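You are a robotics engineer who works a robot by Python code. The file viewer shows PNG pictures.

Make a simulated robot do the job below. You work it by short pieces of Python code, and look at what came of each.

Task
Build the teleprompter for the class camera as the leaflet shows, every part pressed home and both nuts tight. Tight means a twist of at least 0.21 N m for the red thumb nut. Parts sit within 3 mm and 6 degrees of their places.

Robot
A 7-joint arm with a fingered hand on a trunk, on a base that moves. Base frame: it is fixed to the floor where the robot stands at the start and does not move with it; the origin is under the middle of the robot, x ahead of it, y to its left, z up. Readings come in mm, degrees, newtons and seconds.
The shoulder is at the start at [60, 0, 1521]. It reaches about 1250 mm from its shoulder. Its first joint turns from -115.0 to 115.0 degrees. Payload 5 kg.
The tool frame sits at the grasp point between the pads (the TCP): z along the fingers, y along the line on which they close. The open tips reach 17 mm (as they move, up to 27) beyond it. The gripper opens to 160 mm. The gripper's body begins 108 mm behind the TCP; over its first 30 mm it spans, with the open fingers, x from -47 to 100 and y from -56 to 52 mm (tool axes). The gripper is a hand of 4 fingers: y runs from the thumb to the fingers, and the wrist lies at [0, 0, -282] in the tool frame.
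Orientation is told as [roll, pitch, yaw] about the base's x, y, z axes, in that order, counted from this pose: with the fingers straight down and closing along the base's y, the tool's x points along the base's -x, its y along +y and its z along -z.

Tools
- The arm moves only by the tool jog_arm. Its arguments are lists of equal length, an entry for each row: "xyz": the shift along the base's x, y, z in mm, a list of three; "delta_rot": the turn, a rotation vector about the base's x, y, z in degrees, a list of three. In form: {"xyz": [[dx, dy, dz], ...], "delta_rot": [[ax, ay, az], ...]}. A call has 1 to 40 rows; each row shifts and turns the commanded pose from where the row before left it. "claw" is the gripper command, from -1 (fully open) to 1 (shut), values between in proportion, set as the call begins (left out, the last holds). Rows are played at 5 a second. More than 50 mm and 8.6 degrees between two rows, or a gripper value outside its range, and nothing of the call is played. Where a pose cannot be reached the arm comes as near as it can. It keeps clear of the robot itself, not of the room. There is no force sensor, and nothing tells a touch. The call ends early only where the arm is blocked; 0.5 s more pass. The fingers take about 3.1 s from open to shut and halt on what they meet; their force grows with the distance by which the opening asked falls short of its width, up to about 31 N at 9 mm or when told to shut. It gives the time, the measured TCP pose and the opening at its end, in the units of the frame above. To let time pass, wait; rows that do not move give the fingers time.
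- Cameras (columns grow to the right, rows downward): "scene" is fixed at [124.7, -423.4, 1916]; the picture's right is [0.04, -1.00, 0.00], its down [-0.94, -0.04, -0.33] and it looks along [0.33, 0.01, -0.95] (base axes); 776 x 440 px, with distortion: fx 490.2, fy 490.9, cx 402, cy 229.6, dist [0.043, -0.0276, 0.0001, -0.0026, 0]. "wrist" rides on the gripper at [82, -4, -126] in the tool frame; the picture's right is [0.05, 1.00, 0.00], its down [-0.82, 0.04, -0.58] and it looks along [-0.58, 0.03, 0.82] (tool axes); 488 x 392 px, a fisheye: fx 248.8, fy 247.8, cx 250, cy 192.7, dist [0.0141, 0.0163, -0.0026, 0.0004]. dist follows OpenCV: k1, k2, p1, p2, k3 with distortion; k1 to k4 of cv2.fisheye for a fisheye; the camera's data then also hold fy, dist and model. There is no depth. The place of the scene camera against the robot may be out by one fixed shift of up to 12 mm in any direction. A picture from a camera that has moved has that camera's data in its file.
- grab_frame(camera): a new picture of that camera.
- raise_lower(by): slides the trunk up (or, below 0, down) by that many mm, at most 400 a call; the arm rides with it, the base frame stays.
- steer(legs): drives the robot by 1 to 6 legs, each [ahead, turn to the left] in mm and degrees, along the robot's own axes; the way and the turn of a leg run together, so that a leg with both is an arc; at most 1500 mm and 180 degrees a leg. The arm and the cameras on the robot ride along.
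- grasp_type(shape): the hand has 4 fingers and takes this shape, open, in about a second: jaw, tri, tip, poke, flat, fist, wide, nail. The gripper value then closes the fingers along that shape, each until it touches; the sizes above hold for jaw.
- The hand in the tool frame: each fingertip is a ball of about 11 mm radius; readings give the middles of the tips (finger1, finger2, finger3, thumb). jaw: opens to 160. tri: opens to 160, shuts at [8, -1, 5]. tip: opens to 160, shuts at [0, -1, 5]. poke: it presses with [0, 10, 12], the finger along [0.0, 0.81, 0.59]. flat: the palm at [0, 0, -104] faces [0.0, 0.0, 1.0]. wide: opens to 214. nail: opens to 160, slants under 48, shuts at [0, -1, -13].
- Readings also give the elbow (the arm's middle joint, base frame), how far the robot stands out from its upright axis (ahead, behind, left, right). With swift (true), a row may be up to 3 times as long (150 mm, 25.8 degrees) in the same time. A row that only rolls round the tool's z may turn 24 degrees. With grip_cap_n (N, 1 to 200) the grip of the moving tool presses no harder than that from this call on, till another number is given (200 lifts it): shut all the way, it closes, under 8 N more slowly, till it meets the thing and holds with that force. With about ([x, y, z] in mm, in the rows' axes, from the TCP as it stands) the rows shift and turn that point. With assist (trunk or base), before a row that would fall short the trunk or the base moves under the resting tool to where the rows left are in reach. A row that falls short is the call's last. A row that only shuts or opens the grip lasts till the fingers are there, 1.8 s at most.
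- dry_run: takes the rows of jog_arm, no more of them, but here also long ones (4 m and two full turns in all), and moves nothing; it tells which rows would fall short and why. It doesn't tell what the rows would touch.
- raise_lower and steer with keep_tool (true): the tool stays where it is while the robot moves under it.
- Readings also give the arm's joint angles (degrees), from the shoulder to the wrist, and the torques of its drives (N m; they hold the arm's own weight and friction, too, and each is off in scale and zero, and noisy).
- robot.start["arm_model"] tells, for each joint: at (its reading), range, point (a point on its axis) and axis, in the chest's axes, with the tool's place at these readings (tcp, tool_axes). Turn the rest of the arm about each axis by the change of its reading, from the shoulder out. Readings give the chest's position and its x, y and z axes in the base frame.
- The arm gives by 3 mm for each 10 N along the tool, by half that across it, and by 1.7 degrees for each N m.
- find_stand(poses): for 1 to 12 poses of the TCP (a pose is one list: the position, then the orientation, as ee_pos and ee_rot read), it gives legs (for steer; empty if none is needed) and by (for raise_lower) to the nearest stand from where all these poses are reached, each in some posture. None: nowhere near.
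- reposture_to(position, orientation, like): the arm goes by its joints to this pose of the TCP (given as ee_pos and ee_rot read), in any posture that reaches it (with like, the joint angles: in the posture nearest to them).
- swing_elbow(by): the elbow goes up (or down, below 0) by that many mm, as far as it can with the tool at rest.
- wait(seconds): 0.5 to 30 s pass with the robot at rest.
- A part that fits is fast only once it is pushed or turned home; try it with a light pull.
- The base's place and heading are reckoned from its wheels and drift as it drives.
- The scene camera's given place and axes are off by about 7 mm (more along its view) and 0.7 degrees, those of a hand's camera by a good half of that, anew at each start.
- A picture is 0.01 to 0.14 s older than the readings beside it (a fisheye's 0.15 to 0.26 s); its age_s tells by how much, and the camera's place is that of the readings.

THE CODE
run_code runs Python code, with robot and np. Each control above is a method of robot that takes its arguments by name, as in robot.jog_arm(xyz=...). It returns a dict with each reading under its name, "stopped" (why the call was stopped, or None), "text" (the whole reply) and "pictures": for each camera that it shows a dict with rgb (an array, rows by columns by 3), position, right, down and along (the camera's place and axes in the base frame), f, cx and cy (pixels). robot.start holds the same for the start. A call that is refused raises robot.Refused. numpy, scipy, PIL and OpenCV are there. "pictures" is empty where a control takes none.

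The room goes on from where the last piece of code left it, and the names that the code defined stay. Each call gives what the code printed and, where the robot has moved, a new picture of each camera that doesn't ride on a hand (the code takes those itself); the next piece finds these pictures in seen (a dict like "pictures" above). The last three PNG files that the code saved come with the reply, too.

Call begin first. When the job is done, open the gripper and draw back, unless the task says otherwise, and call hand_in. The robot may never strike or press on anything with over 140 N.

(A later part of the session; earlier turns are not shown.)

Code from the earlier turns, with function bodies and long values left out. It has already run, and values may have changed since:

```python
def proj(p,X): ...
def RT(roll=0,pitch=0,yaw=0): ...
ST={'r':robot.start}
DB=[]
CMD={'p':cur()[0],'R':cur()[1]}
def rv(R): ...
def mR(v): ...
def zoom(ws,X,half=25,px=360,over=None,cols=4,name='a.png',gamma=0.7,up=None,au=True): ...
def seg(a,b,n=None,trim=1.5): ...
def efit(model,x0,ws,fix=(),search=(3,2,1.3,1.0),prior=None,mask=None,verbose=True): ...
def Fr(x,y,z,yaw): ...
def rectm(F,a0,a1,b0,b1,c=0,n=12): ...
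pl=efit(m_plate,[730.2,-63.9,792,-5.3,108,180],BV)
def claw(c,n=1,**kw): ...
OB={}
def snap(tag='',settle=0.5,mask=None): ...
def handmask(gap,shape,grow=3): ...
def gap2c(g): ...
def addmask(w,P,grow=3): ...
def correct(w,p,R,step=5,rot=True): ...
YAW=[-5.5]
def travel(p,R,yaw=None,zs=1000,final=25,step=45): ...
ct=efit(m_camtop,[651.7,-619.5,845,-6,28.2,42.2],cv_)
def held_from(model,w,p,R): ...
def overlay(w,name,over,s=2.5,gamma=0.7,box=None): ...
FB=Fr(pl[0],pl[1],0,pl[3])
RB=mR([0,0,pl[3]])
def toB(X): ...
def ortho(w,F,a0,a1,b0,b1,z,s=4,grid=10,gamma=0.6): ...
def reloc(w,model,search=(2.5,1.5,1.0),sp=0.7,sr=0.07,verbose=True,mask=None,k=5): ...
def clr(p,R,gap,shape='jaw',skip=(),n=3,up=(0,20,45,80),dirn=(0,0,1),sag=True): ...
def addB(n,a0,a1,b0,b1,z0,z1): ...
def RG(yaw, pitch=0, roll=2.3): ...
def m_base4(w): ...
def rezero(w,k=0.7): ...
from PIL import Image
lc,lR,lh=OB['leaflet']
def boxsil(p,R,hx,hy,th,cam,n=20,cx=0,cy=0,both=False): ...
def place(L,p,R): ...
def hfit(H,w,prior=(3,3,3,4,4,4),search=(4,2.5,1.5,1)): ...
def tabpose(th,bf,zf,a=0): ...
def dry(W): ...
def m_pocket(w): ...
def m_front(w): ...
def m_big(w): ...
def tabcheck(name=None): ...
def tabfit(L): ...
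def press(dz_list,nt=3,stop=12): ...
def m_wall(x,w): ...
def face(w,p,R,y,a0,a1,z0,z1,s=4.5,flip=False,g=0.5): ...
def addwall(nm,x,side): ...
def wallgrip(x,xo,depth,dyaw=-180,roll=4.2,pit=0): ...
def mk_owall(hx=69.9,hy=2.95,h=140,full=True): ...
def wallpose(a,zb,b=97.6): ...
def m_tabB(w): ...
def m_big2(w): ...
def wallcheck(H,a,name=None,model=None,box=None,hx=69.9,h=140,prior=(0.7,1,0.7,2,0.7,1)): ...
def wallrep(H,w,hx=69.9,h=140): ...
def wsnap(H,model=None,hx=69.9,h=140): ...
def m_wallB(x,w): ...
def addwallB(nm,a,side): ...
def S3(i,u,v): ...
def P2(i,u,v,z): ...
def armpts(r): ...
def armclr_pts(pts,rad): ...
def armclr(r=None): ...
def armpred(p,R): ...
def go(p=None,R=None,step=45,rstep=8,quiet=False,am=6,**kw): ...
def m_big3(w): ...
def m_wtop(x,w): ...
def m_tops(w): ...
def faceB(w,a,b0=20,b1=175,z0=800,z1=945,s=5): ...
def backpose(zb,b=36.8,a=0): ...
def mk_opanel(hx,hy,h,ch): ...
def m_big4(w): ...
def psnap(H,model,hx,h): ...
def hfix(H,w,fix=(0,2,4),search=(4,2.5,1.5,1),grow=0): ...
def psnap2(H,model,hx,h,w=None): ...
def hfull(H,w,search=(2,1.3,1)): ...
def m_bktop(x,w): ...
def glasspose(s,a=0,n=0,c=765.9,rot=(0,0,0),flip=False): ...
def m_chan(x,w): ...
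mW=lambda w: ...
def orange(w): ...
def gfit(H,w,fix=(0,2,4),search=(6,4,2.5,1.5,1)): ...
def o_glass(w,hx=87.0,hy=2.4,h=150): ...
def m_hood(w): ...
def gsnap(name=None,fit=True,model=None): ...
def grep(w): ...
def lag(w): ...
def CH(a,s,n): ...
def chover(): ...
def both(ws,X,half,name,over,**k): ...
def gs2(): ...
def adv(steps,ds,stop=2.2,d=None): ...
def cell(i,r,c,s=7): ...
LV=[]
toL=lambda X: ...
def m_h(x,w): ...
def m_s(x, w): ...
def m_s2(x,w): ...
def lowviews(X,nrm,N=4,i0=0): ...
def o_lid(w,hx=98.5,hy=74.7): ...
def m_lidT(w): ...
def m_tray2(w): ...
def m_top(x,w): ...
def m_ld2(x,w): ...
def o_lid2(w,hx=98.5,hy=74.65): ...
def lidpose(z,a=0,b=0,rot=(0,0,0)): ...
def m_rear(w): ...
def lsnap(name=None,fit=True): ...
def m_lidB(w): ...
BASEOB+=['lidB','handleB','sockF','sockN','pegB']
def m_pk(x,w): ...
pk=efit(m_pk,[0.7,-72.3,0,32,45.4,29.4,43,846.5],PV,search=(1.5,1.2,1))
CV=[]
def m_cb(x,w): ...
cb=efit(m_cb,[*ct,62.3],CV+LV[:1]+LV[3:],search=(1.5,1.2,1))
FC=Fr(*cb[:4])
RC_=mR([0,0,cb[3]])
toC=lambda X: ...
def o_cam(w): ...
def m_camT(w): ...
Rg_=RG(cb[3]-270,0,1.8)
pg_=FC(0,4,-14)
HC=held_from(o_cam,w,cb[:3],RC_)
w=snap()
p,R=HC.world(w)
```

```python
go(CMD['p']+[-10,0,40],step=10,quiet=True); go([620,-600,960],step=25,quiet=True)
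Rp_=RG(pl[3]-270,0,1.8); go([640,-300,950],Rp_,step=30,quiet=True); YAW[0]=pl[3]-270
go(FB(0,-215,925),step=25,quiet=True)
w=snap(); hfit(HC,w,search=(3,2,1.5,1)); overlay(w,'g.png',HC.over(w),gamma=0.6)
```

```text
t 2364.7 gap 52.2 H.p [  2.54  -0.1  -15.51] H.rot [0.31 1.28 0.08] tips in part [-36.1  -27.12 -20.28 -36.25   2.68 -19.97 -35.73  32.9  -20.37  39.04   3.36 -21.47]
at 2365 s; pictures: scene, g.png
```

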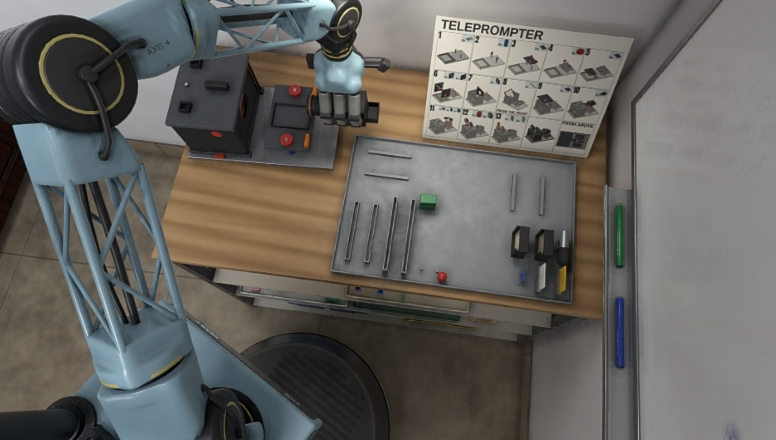

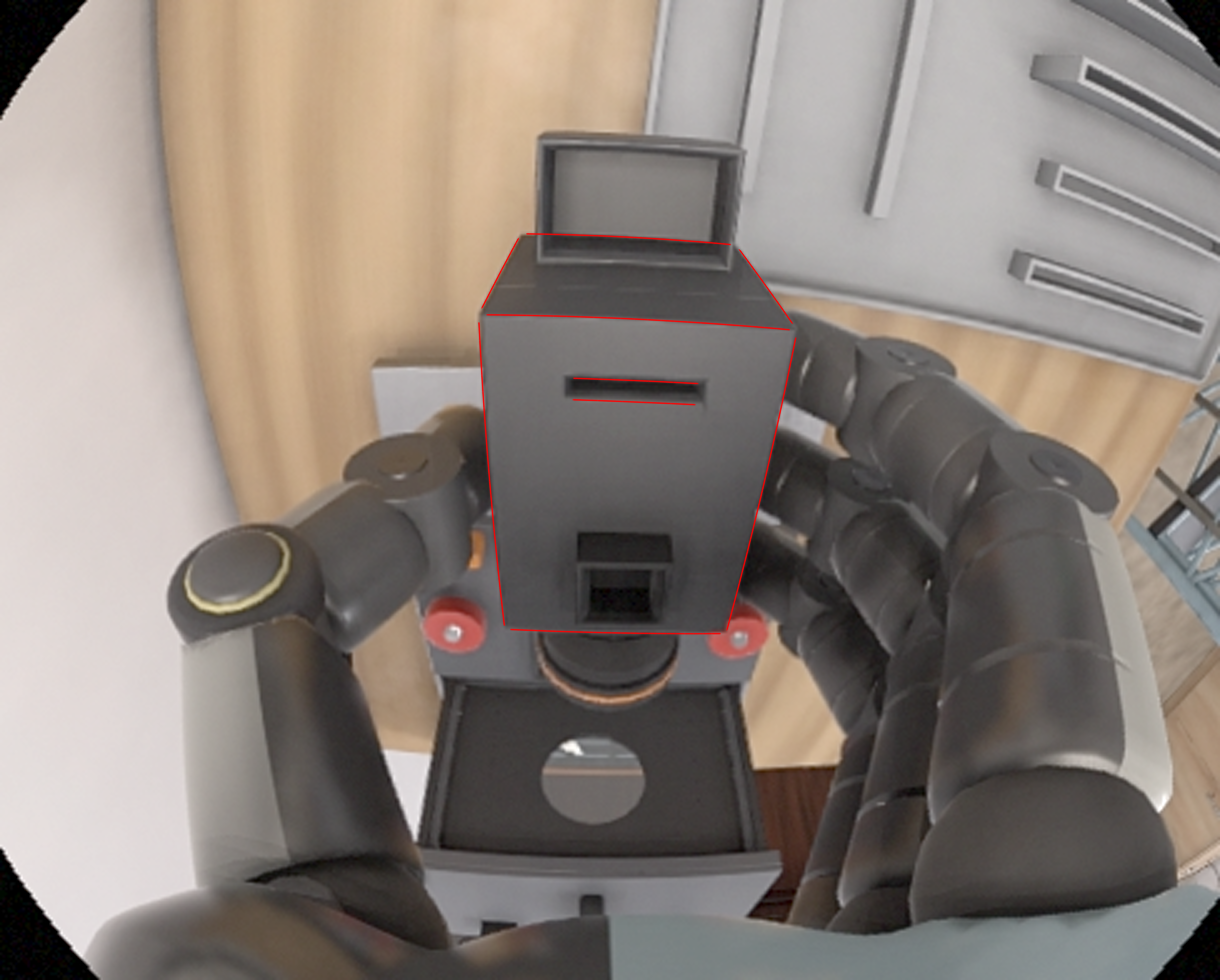

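```python
RP=mR([0,0,pl[3]-0.14])
def campose(z,a=0,b=0,rot=(0,0,0)): return FB(0.53+a,-72.33+b,z),RP@mR(rot)
def m_ref(w): return m_base4(w)[:7]+m_pk(pk,w)[:4]+m_lidB(w)[:4]
def csnap(name=None,fit=True):
    w=snap()
    if fit: HC.fit(w,prior=(3,3,3,4,4,4),search=(2,1.5,1),verbose=False)
    p,R=HC.world(w); addmask(w,[p+R@[x,y,z] for x in(-29,29) for y in(-42.4,42.4) for z in(0,-62)],1)
    addmask(w,[p+R@[x,y,z] for x in(-22,22) for y in(-72,-42) for z in(-28,-56)],2); addmask(w,[p+R@[x,y,z] for x in(-23,23) for y in(42,92) for z in(-8,-54)],2)
    reloc(w,m_ref)
    p,R=HC.world(w); print('cam bottom',toB(p+R@[0,0,-61.5])-[0.53,-72.33,0],rv(RP.T@R),'tq',w['tq'][[1,3]])
    if name: overlay(w,name,HC.over(w)+[l[0] for l in m_ref(w)],gamma=0.6)
    return w
go(*HC.toolpose(*campose(930,b=-40)),step=20,quiet=True); w=csnap()
correct(w,*HC.toolpose(*campose(921,b=-10)),step=8); w=csnap()
correct(w,*HC.toolpose(*campose(914)),step=4); w=csnap('g.png')
```

```text
reloc [ 0.52  0.58  0.94  0.   -0.   -0.  ] mad 0.11 n 75 true-cmd [-2.84  1.5  -0.47] [-0.07  0.15  0.23]
cam bottom [ -3.08 -38.78 868.42] [-0.02  0.13  0.3 ] tq [-45.37 -17.4 ]
reloc [ 0.7   1.37  0.2   0.    0.   -0.01] mad 0.16 n 83 true-cmd [-3.14  1.27 -0.27] [-0.13  0.23  0.6 ]
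cam bottom [ -0.26 -10.31 859.64] [-0.11 -0.05  0.36] tq [-43.86 -16.35]
reloc [ 0.38  0.29  0.39 -0.    0.   -0.01] mad 0.17 n 96 true-cmd [-3.72  1.11  0.17] [-0.38  0.22  0.41]
cam bottom [ -0.46  -0.47 852.92] [-0.32 -0.1  -0.22] tq [-45.01 -15.48]
at 2370 s; pictures: scene, g.png
```

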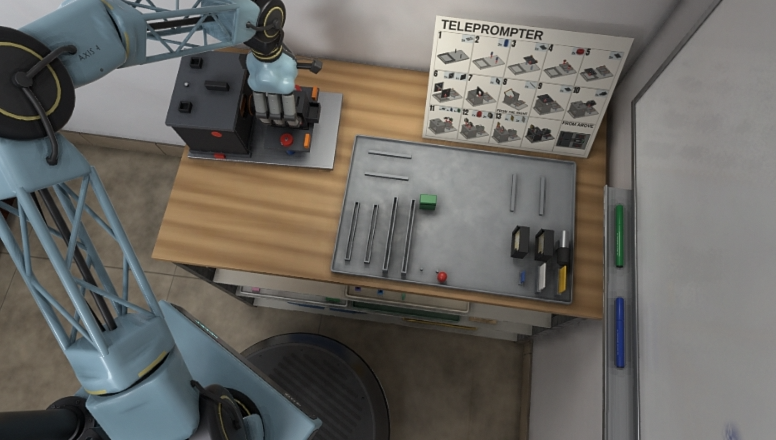

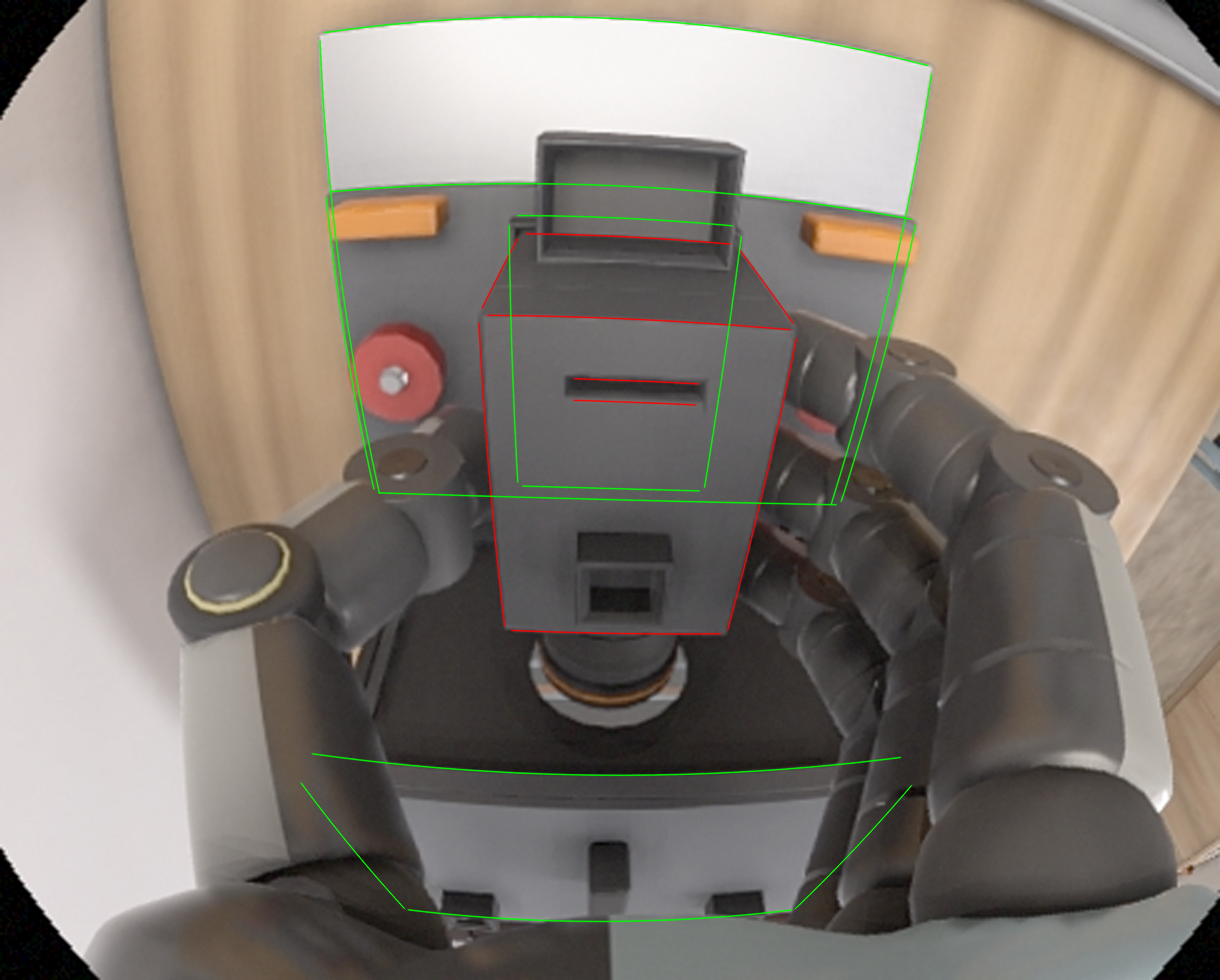

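```python
correct(w,*HC.toolpose(*campose(910)),step=2); w=csnap()
correct(w,*HC.toolpose(*campose(908)),step=2); w=csnap(); e0=(w['tp']-w['cmd_p'])[2]
for k in range(4):
    go(CMD['p']+[0,0,-1.5],step=1.5,quiet=True); w=csnap('g.png')
    if (w['tp']-w['cmd_p'])[2]-e0>3: break
```

```text
reloc [ 0.53  0.27  1.21 -0.    0.   -0.01] mad 0.19 n 90 true-cmd [-3.47  2.07  0.33] [-0.31  0.14  0.14]
cam bottom [  0.16   1.05 848.58] [ 0.07  0.01 -0.2 ] tq [-44.17 -16.63]
reloc [ 0.94 -0.11  0.9  -0.    0.   -0.01] mad 0.13 n 82 true-cmd [-2.98  2.01  0.58] [-0.22  0.09 -0.01]
cam bottom [  0.49   0.02 846.81] [ 0.1  -0.01 -0.19] tq [-45.16 -15.25]
reloc [ 0.38  0.95  0.61  0.    0.   -0.01] mad 0.16 n 89 true-cmd [-2.74  2.81 -0.44] [-0.15  0.2  -0.02]
cam bottom [ -0.15   0.28 843.22] [-0.84  0.2   0.1 ] tq [-44.84 -15.14]
reloc [ 0.82  0.86  0.24 -0.    0.   -0.  ] mad 0.21 n 89 true-cmd [-2.57  2.7   0.57] [-0.06  0.31  0.09]
cam bottom [  0.23   0.45 842.89] [-0.43 -0.15  0.11] tq [-43.88 -15.84]
reloc [ 0.8   0.98  0.38  0.    0.   -0.01] mad 0.15 n 89 true-cmd [-2.66  2.09  1.77] [0.07 0.24 0.03]
cam bottom [  0.45   0.08 842.69] [-0.06 -0.52 -0.  ] tq [-41.25 -15.05]
reloc [-0.11  1.76  0.05  0.01  0.   -0.01] mad 0.14 n 84 true-cmd [-2.84  2.13  3.17] [ 0.11  0.21 -0.04]
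cam bottom [  0.57   0.15 842.61] [-0.08 -1.2  -0.56] tq [-38.01 -12.16]
at 2377 s; pictures: scene, g.png
```

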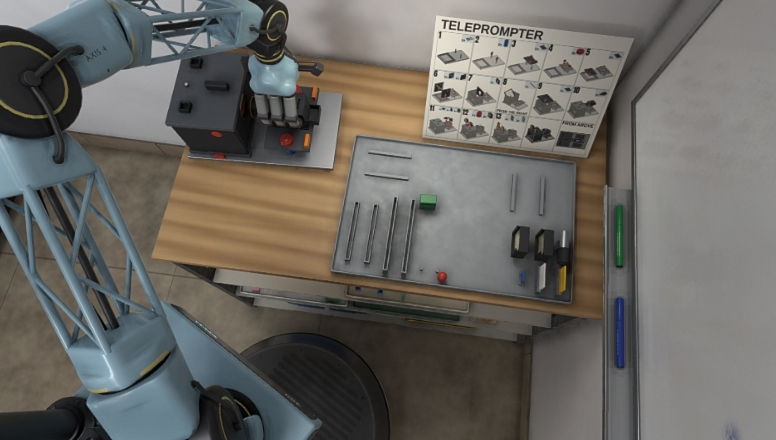

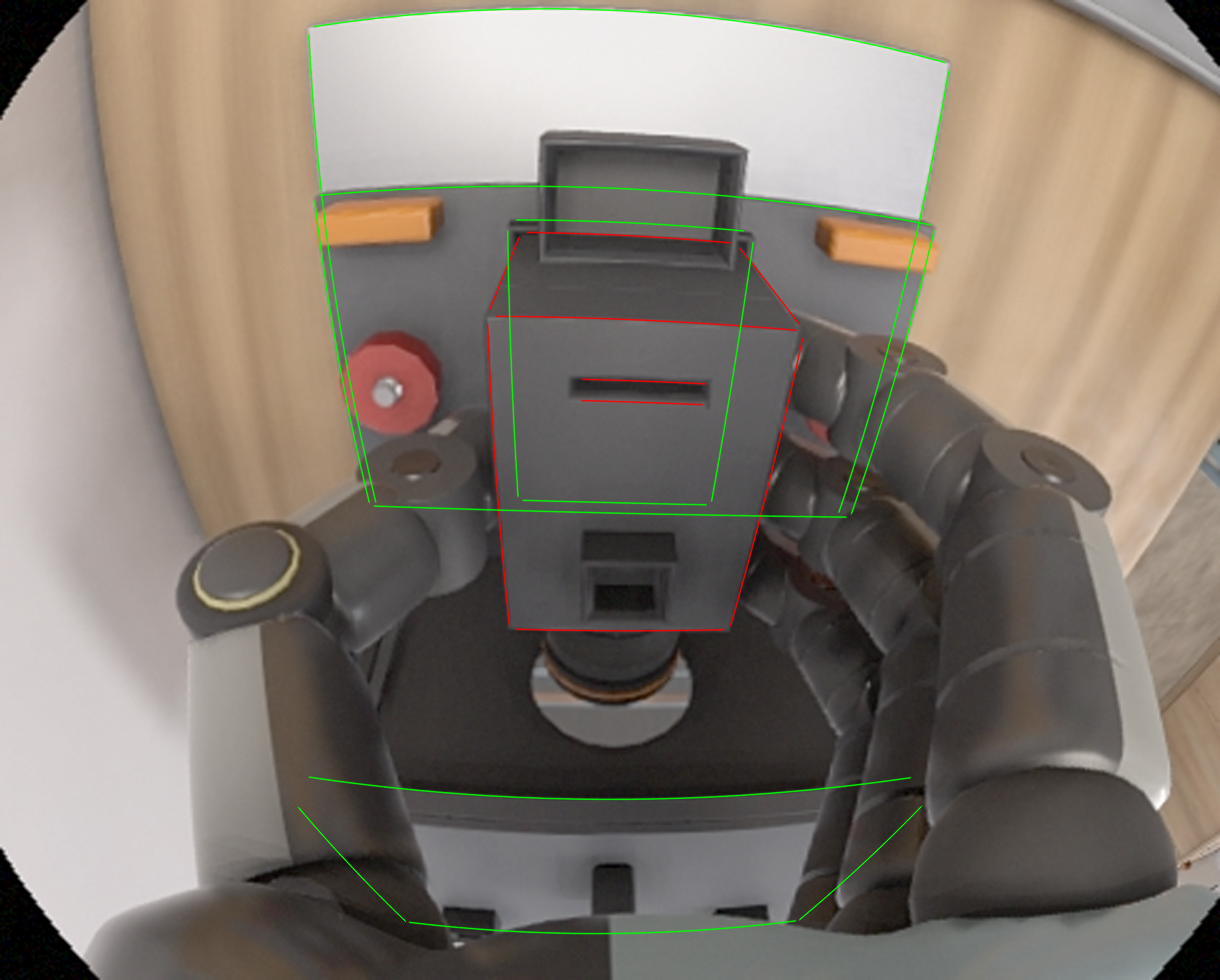

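```python
print(w['tips'])
for k in range(4):
    go(CMD['p']+[0,0,-1.5],step=1.5,quiet=True); w=csnap('g.png'); print(w['gap'])
    if (w['tp']-w['cmd_p'])[2]>7.5: break
```

```text
[[ 30.1  32.6   5.8]
 [  0.1  32.4   6.2]
 [-29.9  32.9   6.2]
 [  0.1 -35.7   2.7]]
reloc [-0.05  1.8   0.04  0.01  0.   -0.01] mad 0.14 n 84 true-cmd [-2.8   2.12  4.56] [ 0.11  0.2  -0.04]
cam bottom [  0.47   0.17 842.55] [-0.07 -1.06 -0.6 ] tq [-37.18 -10.83]
46.8
reloc [-0.12  1.72  0.04  0.01  0.   -0.  ] mad 0.12 n 82 true-cmd [-2.78  2.15  5.93] [ 0.09  0.18 -0.04]
cam bottom [  0.46   0.17 842.44] [-0.07 -1.05 -0.53] tq [-36.29  -9.23]
46.8
reloc [-0.07  1.73  0.02  0.01  0.   -0.  ] mad 0.13 n 82 true-cmd [-2.73  2.16  7.36] [ 0.09  0.18 -0.04]
cam bottom [  0.35   0.18 842.48] [-0.08 -0.89 -0.58] tq [-34.06 -10.09]
46.9
reloc [-0.1   1.79  0.05  0.01  0.   -0.  ] mad 0.13 n 83 true-cmd [-2.69  2.12  8.78] [ 0.11  0.19 -0.03]
cam bottom [  0.41   0.18 842.49] [-0.09 -0.86 -0.61] tq [-30.66  -8.71]
46.9
at 2380 s; pictures: scene, g.png
```

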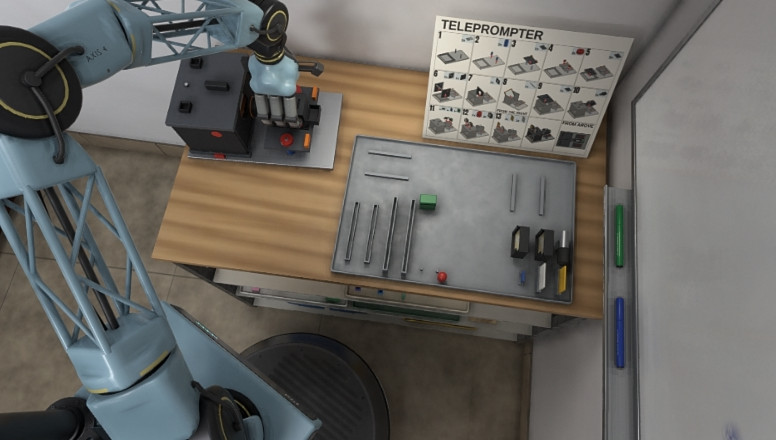

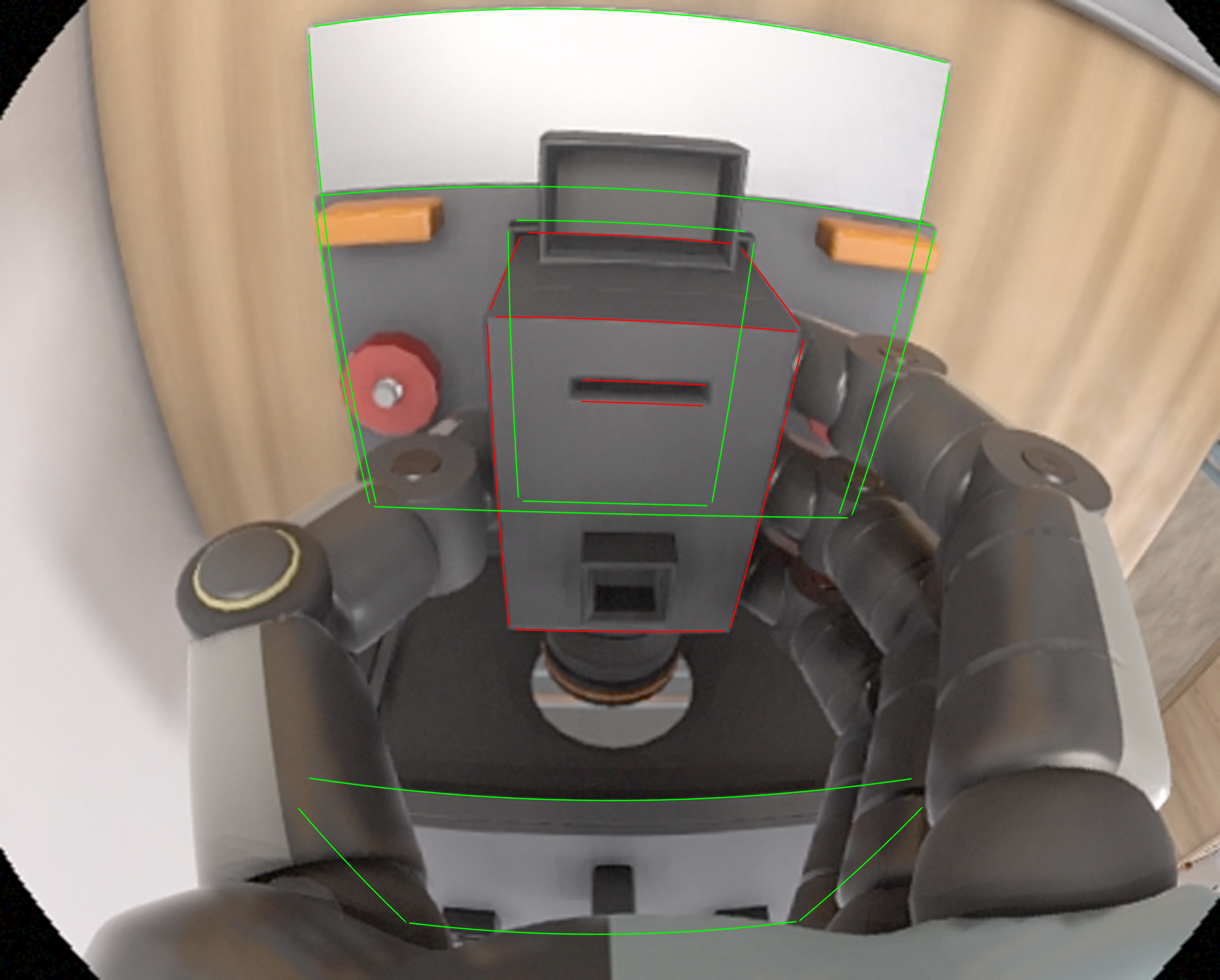

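```python
go(CMD['p']+[0,0,8],step=2,quiet=True); w=csnap()
for k in range(3):
    go(CMD['p']+[0,0,1.4],step=1.5,quiet=True); w=csnap(); print(w['gap'])
```

```text
reloc [-0.13  1.75  0.03  0.01  0.   -0.  ] mad 0.13 n 85 true-cmd [-2.86  2.1   1.2 ] [ 0.07  0.2  -0.02]
cam bottom [  0.6    0.13 842.64] [-0.03 -1.21 -0.62] tq [-41.76 -14.07]
reloc [-0.13  1.77  0.03  0.01  0.   -0.  ] mad 0.12 n 84 true-cmd [-2.87  2.1  -0.16] [ 0.07  0.21 -0.02]
cam bottom [  0.66   0.1  842.68] [-0.02 -1.28 -0.62] tq [-43.33 -14.87]
46.9
reloc [-0.11  1.79  0.02  0.01  0.   -0.  ] mad 0.13 n 86 true-cmd [-2.75  2.02 -1.26] [ 0.07  0.3  -0.01]
cam bottom [  0.43   0.07 842.79] [-0.   -0.93 -0.53] tq [-47.32 -21.57]
46.6
reloc [-0.31  0.33  0.25  0.    0.   -0.01] mad 0.12 n 85 true-cmd [-2.74  2.08 -2.62] [0.07 0.3  0.01]
cam bottom [  0.29   0.18 842.72] [ 0.02 -0.82 -0.43] tq [-49.9  -20.21]
46.6
at 2385 s; pictures: scene
```

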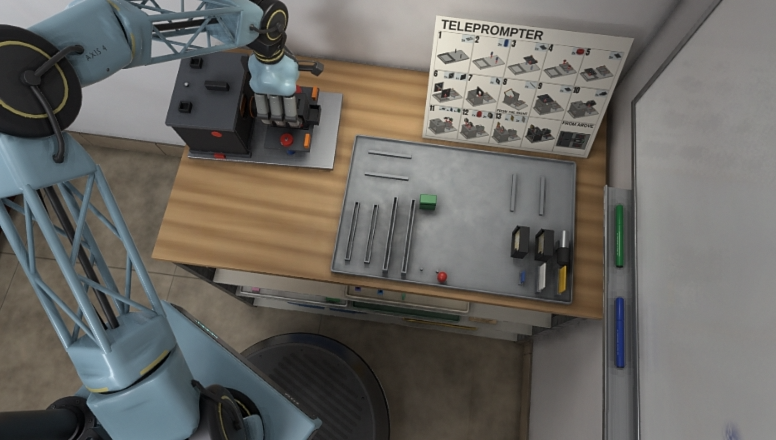

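```python
go(CMD['p']+[0,0,-3.5],step=2,quiet=True); claw(gap2c(84),2); print(ST['r']['finger_gap'])
go(CMD['p']+[0,0,42],step=8,quiet=True)
for k in('camera','lens','bay'): OB.pop(k)
addB('camB',-28.5,29.6,-114.8,-29.9,841,904); addB('lensB',-23,24,-30,19.5,849,896); addB('bayB',-21.5,22.5,-144,-114,848,876); addB('shoeB',-10,11,-64.5,-43.5,903,912.5)
BASEOB+=['camB','lensB','bayB','shoeB']
claw(gap2c(110),2)
def m_ref2(w): return m_base4(w)[:7]+m_lidB(w)[:4]
KV=[]
for yaw,b,z in((-270,-85,930),(-180,-100,935),(-90,-110,930),(0,-100,935)):
    R=RT(0,0,pl[3]+yaw); p=FB(0,b,z); c=clr(p,R,110); print(c); assert c[0][0]>8
    travel(p,R,yaw=pl[3]+yaw,zs=(985 if KV else 930),final=20); w=snap(); addmask(w,[FB(a,b_,z_) for a in(-30,30) for b_ in(-145,20) for z_ in(841,905)],2); reloc(w,m_ref2); w['mask']=handmask(w['gap'],w['shape']); KV.append(w)
def m_cb2(x,w): return boxsil(FB(*x[:3]),RB@mR(x[3:6]),28.94,42.36,50,w['position'],n=16)[:0]+place(rectm(lambda a,b,c=0:np.array([a,b,0.]),-28.94,28.94,-42.36,42.36,n=16),FB(*x[:3]),RB@mR(x[3:6]))
cK=efit(m_cb2,[0.53,-72.33,903.6,0,0,-0.14],KV,search=(2,1.5,1))
zoom(KV,FB(0,-85,890),half=70,px=470,name='a.png',up=[0,0,1])
```

```text
83.4
[(30.9, 'camB'), (45.5, 'shoeB'), (45.6, 'lensB')]
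t 2395.7 pos [744.6, -146.9, 929.6] rot [0.1, -0.1, 86.9] gap 103.8 stop None q [-60.7, 46.5, -41.5, 95.0, 37.1, 53.2, 153.0] elb [394.0, 23.5, 1462.5]
reloc [ 0.44  1.39  0.2  -0.02  0.   -0.01] mad 0.21 n 163 true-cmd [-1.45  0.93  0.56] [0.09 0.13 0.3 ]
[(9.5, 'shoeB'), (15.0, 'camB'), (23.1, 'lensB')]
t 2400.9 pos [744.2, -158.3, 934.6] rot [0.2, 0.1, 176.9] gap 103.8 stop None q [-47.1, 40.5, -21.9, 95.2, 18.9, 47.9, 75.3] elb [388.3, -56.9, 1495.4]
reloc [-0.48  1.41  1.05 -0.01  0.   -0.  ] mad 0.13 n 119 true-cmd [-3.62  4.04  1.32] [-0.21 -0.12  0.33]
[(29.9, 'camB'), (46.6, 'shoeB'), (53.3, 'bayB')]
t 2406.1 pos [741.8, -170.2, 930.2] rot [0.1, 0.1, -93.2] gap 103.8 stop None q [-32.3, 39.1, -2.5, 95.2, 2.3, 45.7, -3.0] elb [385.4, -133.2, 1503.2]
reloc [-0.98  0.76  0.07  0.    0.   -0.  ] mad 0.13 n 90 true-cmd [-2.74  1.33  0.75] [ 0.09 -0.14  0.25]
[(7.7, 'shoeB'), (14.0, 'camB'), (22.3, 'lensB')]
Traceback (most recent call last):
  File "code285", line 10, in <module>
    R=RT(0,0,pl[3]+yaw); p=FB(0,b,z); c=clr(p,R,110); print(c); assert c[0][0]>8
                                                                       ^^^^^^^^^
AssertionError
at 2407 s; pictures: scene
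```

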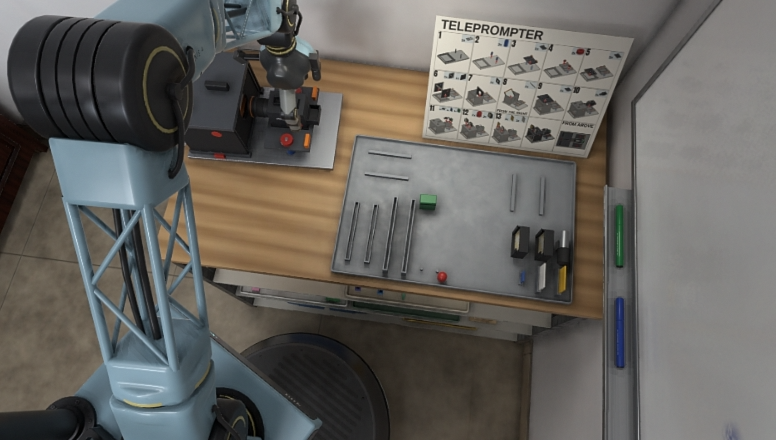

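```python
rezero(w,0.9)
yaw,b,z=0,-100,942
R=RT(0,0,pl[3]+yaw); p=FB(0,b,z)
travel(p,R,yaw=pl[3]+yaw,zs=985,final=20); w=snap(); addmask(w,[FB(a,b_,z_) for a in(-30,30) for b_ in(-145,20) for z_ in(841,905)],2); reloc(w,m_ref2); w['mask']=handmask(w['gap'],w['shape']); KV.append(w)
def m_cb2(x,w): return place(rectm(lambda a,b,c=0:np.array([a,b,0.]),-28.94,28.94,-42.36,42.36,n=16),FB(*x[:3]),RB@mR(x[3:6]))
cK=efit(m_cb2,[0.53,-72.33,903.6,0,0,-0.14],KV,search=(2,1.5,1))
zoom(KV,FB(0,-85,890),half=70,px=470,name='a.png',up=[0,0,1])
```

```text
t 2411.3 pos [748.6, -162.6, 941.2] rot [-0.1, -0.1, -3.3] gap 103.8 stop None q [-18.6, 39.9, 18.1, 94.3, -15.7, 48.2, -78.4] elb [378.0, -201.3, 1500.3]
reloc [-0.24  0.56  0.71  0.    0.   -0.01] mad 0.21 n 113 true-cmd [ 1.12 -0.22 -0.47] [-0.1  -0.1   0.07]
[  0.51 -71.96 903.85  -0.54  -0.21  -0.25] mad 0.22 n 202 sd [0.05 0.04 0.08 0.13 0.22 0.08]
at 2412 s; pictures: scene, a.png
```

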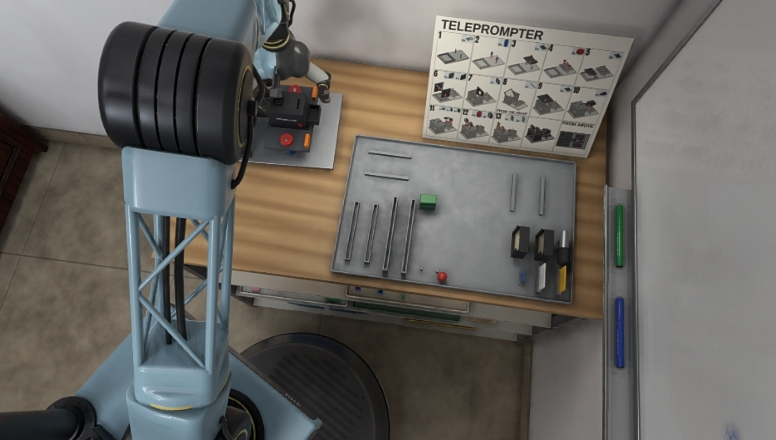

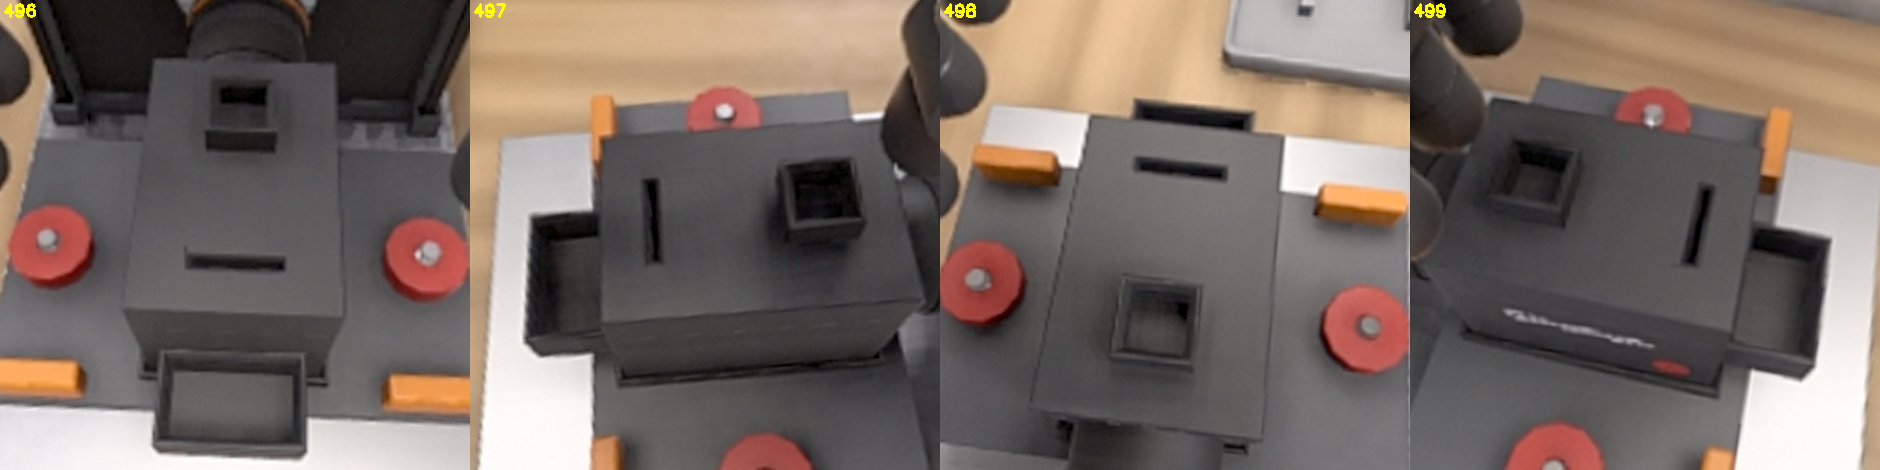

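```python
pK=FB(*cK[:3]); RK=RB@mR([-0.3,-0.1,cK[5]]); FK=lambda a,b,c=0:pK+RK@np.array([a,b,c],float); toK=lambda X:(np.array(X)-pK)@RK
def frame_of(w): return (pK,RK) if w['position'][1]>-400 else (cb[:3],RC_)
def inK(L,w): return place(L,*frame_of(w))
def camK(w): p,R=frame_of(w); return R.T@(w['position']-p)
def m_shoe(x,w): return inK(boxsil(np.array([x[0],x[1],x[2]]),np.eye(3),x[3],x[4],x[2],camK(w),n=7,both=True),w)
sh=efit(m_shoe,[0,18.3,8,10.3,10.3],KV+CV,search=(1.5,1.2,1))
def m_slot(x,w): return inK(rectm(lambda a,b,c=0:np.array([x[0]+a,x[1]+b,0.]),-x[2],x[2],-x[3],x[3],n=8),w)
sq=efit(m_slot,[0,-27.7,13.2,2.3],KV+CV,search=(1.5,1.2,1))
ims=[[ortho(v,FK,-30,30,-80,-35,z,s=7) for v in (KV[0],KV[1],KV[3])] for z in(-33,-48)]
Image.fromarray(np.hstack([np.hstack(r) for r in ims])).save('a.png')
Image.fromarray(np.hstack([face(KV[1],pK,np.c_[RK[:,1],RK[:,0],RK[:,2]],21.5,-80,-30,-70,-15,s=8,g=0.7),face(KV[3],pK,np.c_[RK[:,1],RK[:,0],RK[:,2]],-21.5,-80,-30,-70,-15,s=8,g=0.7),face(KV[0],pK,RK,-42.4,-35,35,-70,-15,s=8,g=0.7)])).save('b.png')
```

```text
[-0.51 17.97  8.79  9.78 10.02] mad 0.29 n 223 sd [0.06 0.06 0.11 0.06 0.06]
[  0.05 -28.05  13.19   2.24] mad 0.25 n 204 sd [0.06 0.04 0.06 0.04]
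at 2412 s; pictures: a.png, b.png
```

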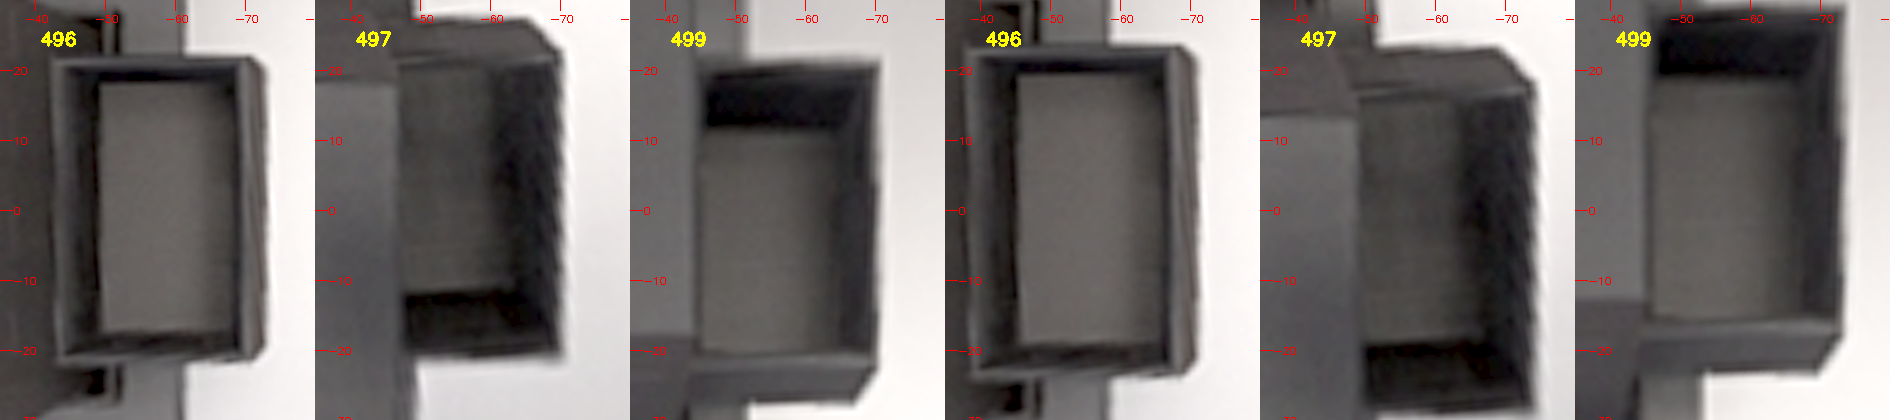

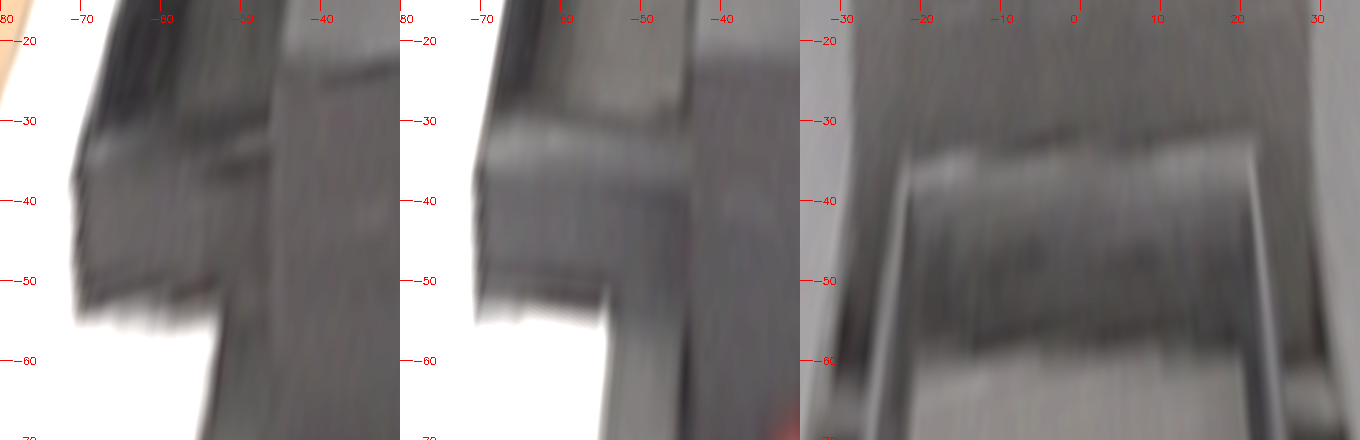

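```python
def m_bay(x,w):
    c=camK(w); L=boxsil(np.array([x[0],(x[1]-42.4)/2,x[2]]),np.eye(3),x[3],(-42.4-x[1])/2,x[4],c,n=10)
    return inK([L[0],L[1],L[3]],w)
by=efit(m_bay,[0,-70.5,-35,21.7,19],[KV[0],KV[1],KV[3],CV[0],CV[2]],search=(1.5,1.2,1))
def bestleaf(r,c,N=4):
    u=-203+c*80+40; v=-110+r*87+43; X=lc+u*lR[:,0]+v*lR[:,1]; out=[]
    for i,w_ in enumerate(DB):
        d=w_['position']-X; D=np.linalg.norm(d); P=np.array([X+a*lR[:,0]+b*lR[:,1] for a in(-30,0,30) for b in(-30,0,30)]); uv=proj(w_,P)
        if (d@w_['along'])>0 or uv.min()<3 or uv[:,0].max()>484 or uv[:,1].max()>388: continue
        m=w_.get('mask'); 
        if m is not None and m[uv[:,1].astype(int),uv[:,0].astype(int)].sum()>1: continue
        out.append((round(abs(d@lR[:,2])/D/D*248,2),i))
    return sorted(out,reverse=True)[:N]
for rc in((2,0),(2,1),(2,2),(2,3),(2,4)): print(rc,bestleaf(*rc,N=6))
```

```text
[ -0.01 -70.68 -34.28  22.13  18.61] mad 0.20 n 115 sd [0.06 0.1  0.33 0.15 0.85]
(2, 0) [(np.float64(1.2), 8), (np.float64(1.16), 49), (np.float64(1.09), 110), (np.float64(1.09), 109), (np.float64(1.08), 106), (np.float64(1.08), 105)]
(2, 1) [(np.float64(1.2), 9), (np.float64(1.04), 8), (np.float64(1.02), 10), (np.float64(0.8), 471), (np.float64(0.8), 11), (np.float64(0.64), 434)]
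(2, 2) [(np.float64(1.4), 475), (np.float64(1.39), 476), (np.float64(1.29), 477), (np.float64(1.2), 10), (np.float64(1.09), 474), (np.float64(1.09), 11)]
(2, 3) [(np.float64(1.19), 11), (np.float64(1.05), 10), (np.float64(0.75), 9), (np.float64(0.63), 272), (np.float64(0.6), 270), (np.float64(0.59), 12)]
(2, 4) [(np.float64(0.97), 11), (np.float64(0.74), 10), (np.float64(0.59), 272), (np.float64(0.53), 12), (np.float64(0.51), 270), (np.float64(0.51), 19)]
at 2412 s; pictures: none, as the robot has not moved
```

```python
print(lR, OB['leaflet'])
def cellX(r,c): return lc+(-203+c*80+40)*lR[:,0]+(-110+r*87+46)*lR[:,1]
for c in range(5): print(cellX(2,c))
```

```text
[[-0.11 -0.49  0.87]
 [-0.99  0.05 -0.09]
 [ 0.   -0.87 -0.49]] (array([ 787.24, -676.82,  924.38]), array([[-0.11, -0.49,  0.87],
       [-0.99,  0.05, -0.09],
       [ 0.  , -0.87, -0.49]]), array([212., 152.,   4.]))
[ 751.   -508.92  828.65]
[ 742.36 -588.45  828.65]
[ 733.71 -667.98  828.65]
[ 725.06 -747.51  828.65]
[ 716.41 -827.05  828.65]
at 2412 s; pictures: none, as the robot has not moved
```

```python
for k in('ledge','wall','mic','light1','light2','yellow','white','sd','yhold','whold','shold','cap','battery','gbar'): 
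    o=OB[k]; print(k,o[0],None if o[1] is None else round(np.degrees(np.arctan2(o[1][1,0],o[1][0,0])),1),o[2])
cands=[(-6,[430,-720,905],0,0),(-96,[430,-745,905],0,0),(-186,[440,-720,905],0,0),(-186,[480,-735,885],20,0),(-276,[420,-690,905],0,0),(-6,[380,-700,900],0,0)]
for yaw,p,pit,ro in cands: print(yaw,p,clr(np.array(p),RG(yaw,pit,ro),100,'jaw'))
```

```text
ledge [ 151.06 -838.6   917.5 ] -6.2 [400.   35.   12.5]
wall [ 540.62 -956.36 1350.  ] -6.2 [800.  50. 650.]
mic [ 438.5 -783.6  810.5] 174.9 [40.66 13.   25.5 ]
light1 [ 447.95 -683.39  818.25] -6.5 [30.5  14.5  33.25]
light2 [ 441.8  -737.03  818.25] -6.5 [30.5  14.5  33.25]
yellow [ 361.5 -773.4  817. ] 173.1 [26.69  2.   32.  ]
white [ 366.85 -728.25  817.  ] 173.2 [26.64  2.   32.  ]
sd [ 371.   -690.25  801.  ] 174.1 [12.06  2.   16.  ]
yhold [ 361.5 -773.5  800. ] 173.2 [29.71  6.   15.  ]
whold [ 366.5  -728.35  800.  ] 173.5 [29.69  6.   15.  ]
shold [ 371.   -690.25  791.  ] 174.1 [15.08  4.5   6.  ]
cap [ 369.  -504.   798.5] None [11.  13.5]
battery [ 547.2 -471.   807.5] -2.5 [11.  19.  22.5]
gbar [ 585. -682.  789.] -6.3 [50.  4.  4.]
-6 [430, -720, 905] [(29.9, 'ledge'), (37.1, 'light1'), (47.2, 'light2')]
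-96 [430, -745, 905] [(40.2, 'light2'), (40.6, 'white'), (43.2, 'light1')]
-186 [440, -720, 905] [(31.0, 'ledge'), (38.6, 'light1'), (41.4, 'yellow')]
-186 [480, -735, 885] [(18.8, 'light1'), (19.2, 'ledge'), (22.1, 'mic')]
-276 [420, -690, 905] [(37.8, 'light1'), (40.3, 'white'), (46.3, 'light2')]
-6 [380, -700, 900] [(36.2, 'yellow'), (37.1, 'light1'), (42.9, 'ledge')]
at 2412 s; pictures: none, as the robot has not moved
```

```python
claw(gap2c(100),1)
MV=[]
def visit(p,R,yaw,via=(470,-620,985)):
    travel(via,R,yaw=yaw,zs=985,final=30); 
    go([p[0],p[1],985],step=30,quiet=True); go(p,step=20,quiet=True); w=snap(); go([p[0],p[1],985],step=30,quiet=True); go(via,step=40,quiet=True); return w
for yaw,p,pit,ro in cands[:5]:
    R=RG(yaw,pit,ro); c=clr(np.array(p),R,100,up=(0,20,40,60,80,100)); assert c[0][0]>15
    MV.append(visit(p,R,yaw))
zoom(MV,[430,-750,815],half=90,px=600,name='a.png',up=[0,0,1],cols=3)
```

```text
t 2417.4 pos [472.2, -621.8, 985.3] rot [0.1, 0.1, -6.0] gap 99.0 stop None q [26.7, 32.4, 16.5, 100.9, -11.7, 48.5, -123.8] elb [191.3, -376.3, 1539.1]
t 2426.9 pos [470.8, -621.5, 984.4] rot [0.0, 0.2, -95.9] gap 99.0 stop None q [10.3, 31.6, -5.4, 101.1, 4.0, 47.6, -46.7] elb [244.2, -332.4, 1545.9]
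t 2436.6 pos [470.4, -623.1, 984.5] rot [-0.1, 0.0, 174.0] gap 99.0 stop None q [-5.8, 34.2, -27.2, 101.0, 19.8, 49.7, 30.6] elb [300.5, -284.8, 1535.0]
t 2444.6 pos [470.9, -622.5, 982.4] rot [0.1, 19.9, 174.2] gap 99.1 stop None q [9.9, 27.5, -13.3, 112.0, 39.9, 34.4, 7.7] elb [217.5, -312.3, 1562.8]
t 2455.1 pos [471.1, -622.7, 985.2] rot [0.1, 0.3, 84.1] gap 99.1 stop None q [-20.0, 40.8, -48.2, 101.1, 36.2, 54.8, 107.8] elb [365.3, -238.5, 1502.1]
at 2460 s; pictures: scene, a.png
```

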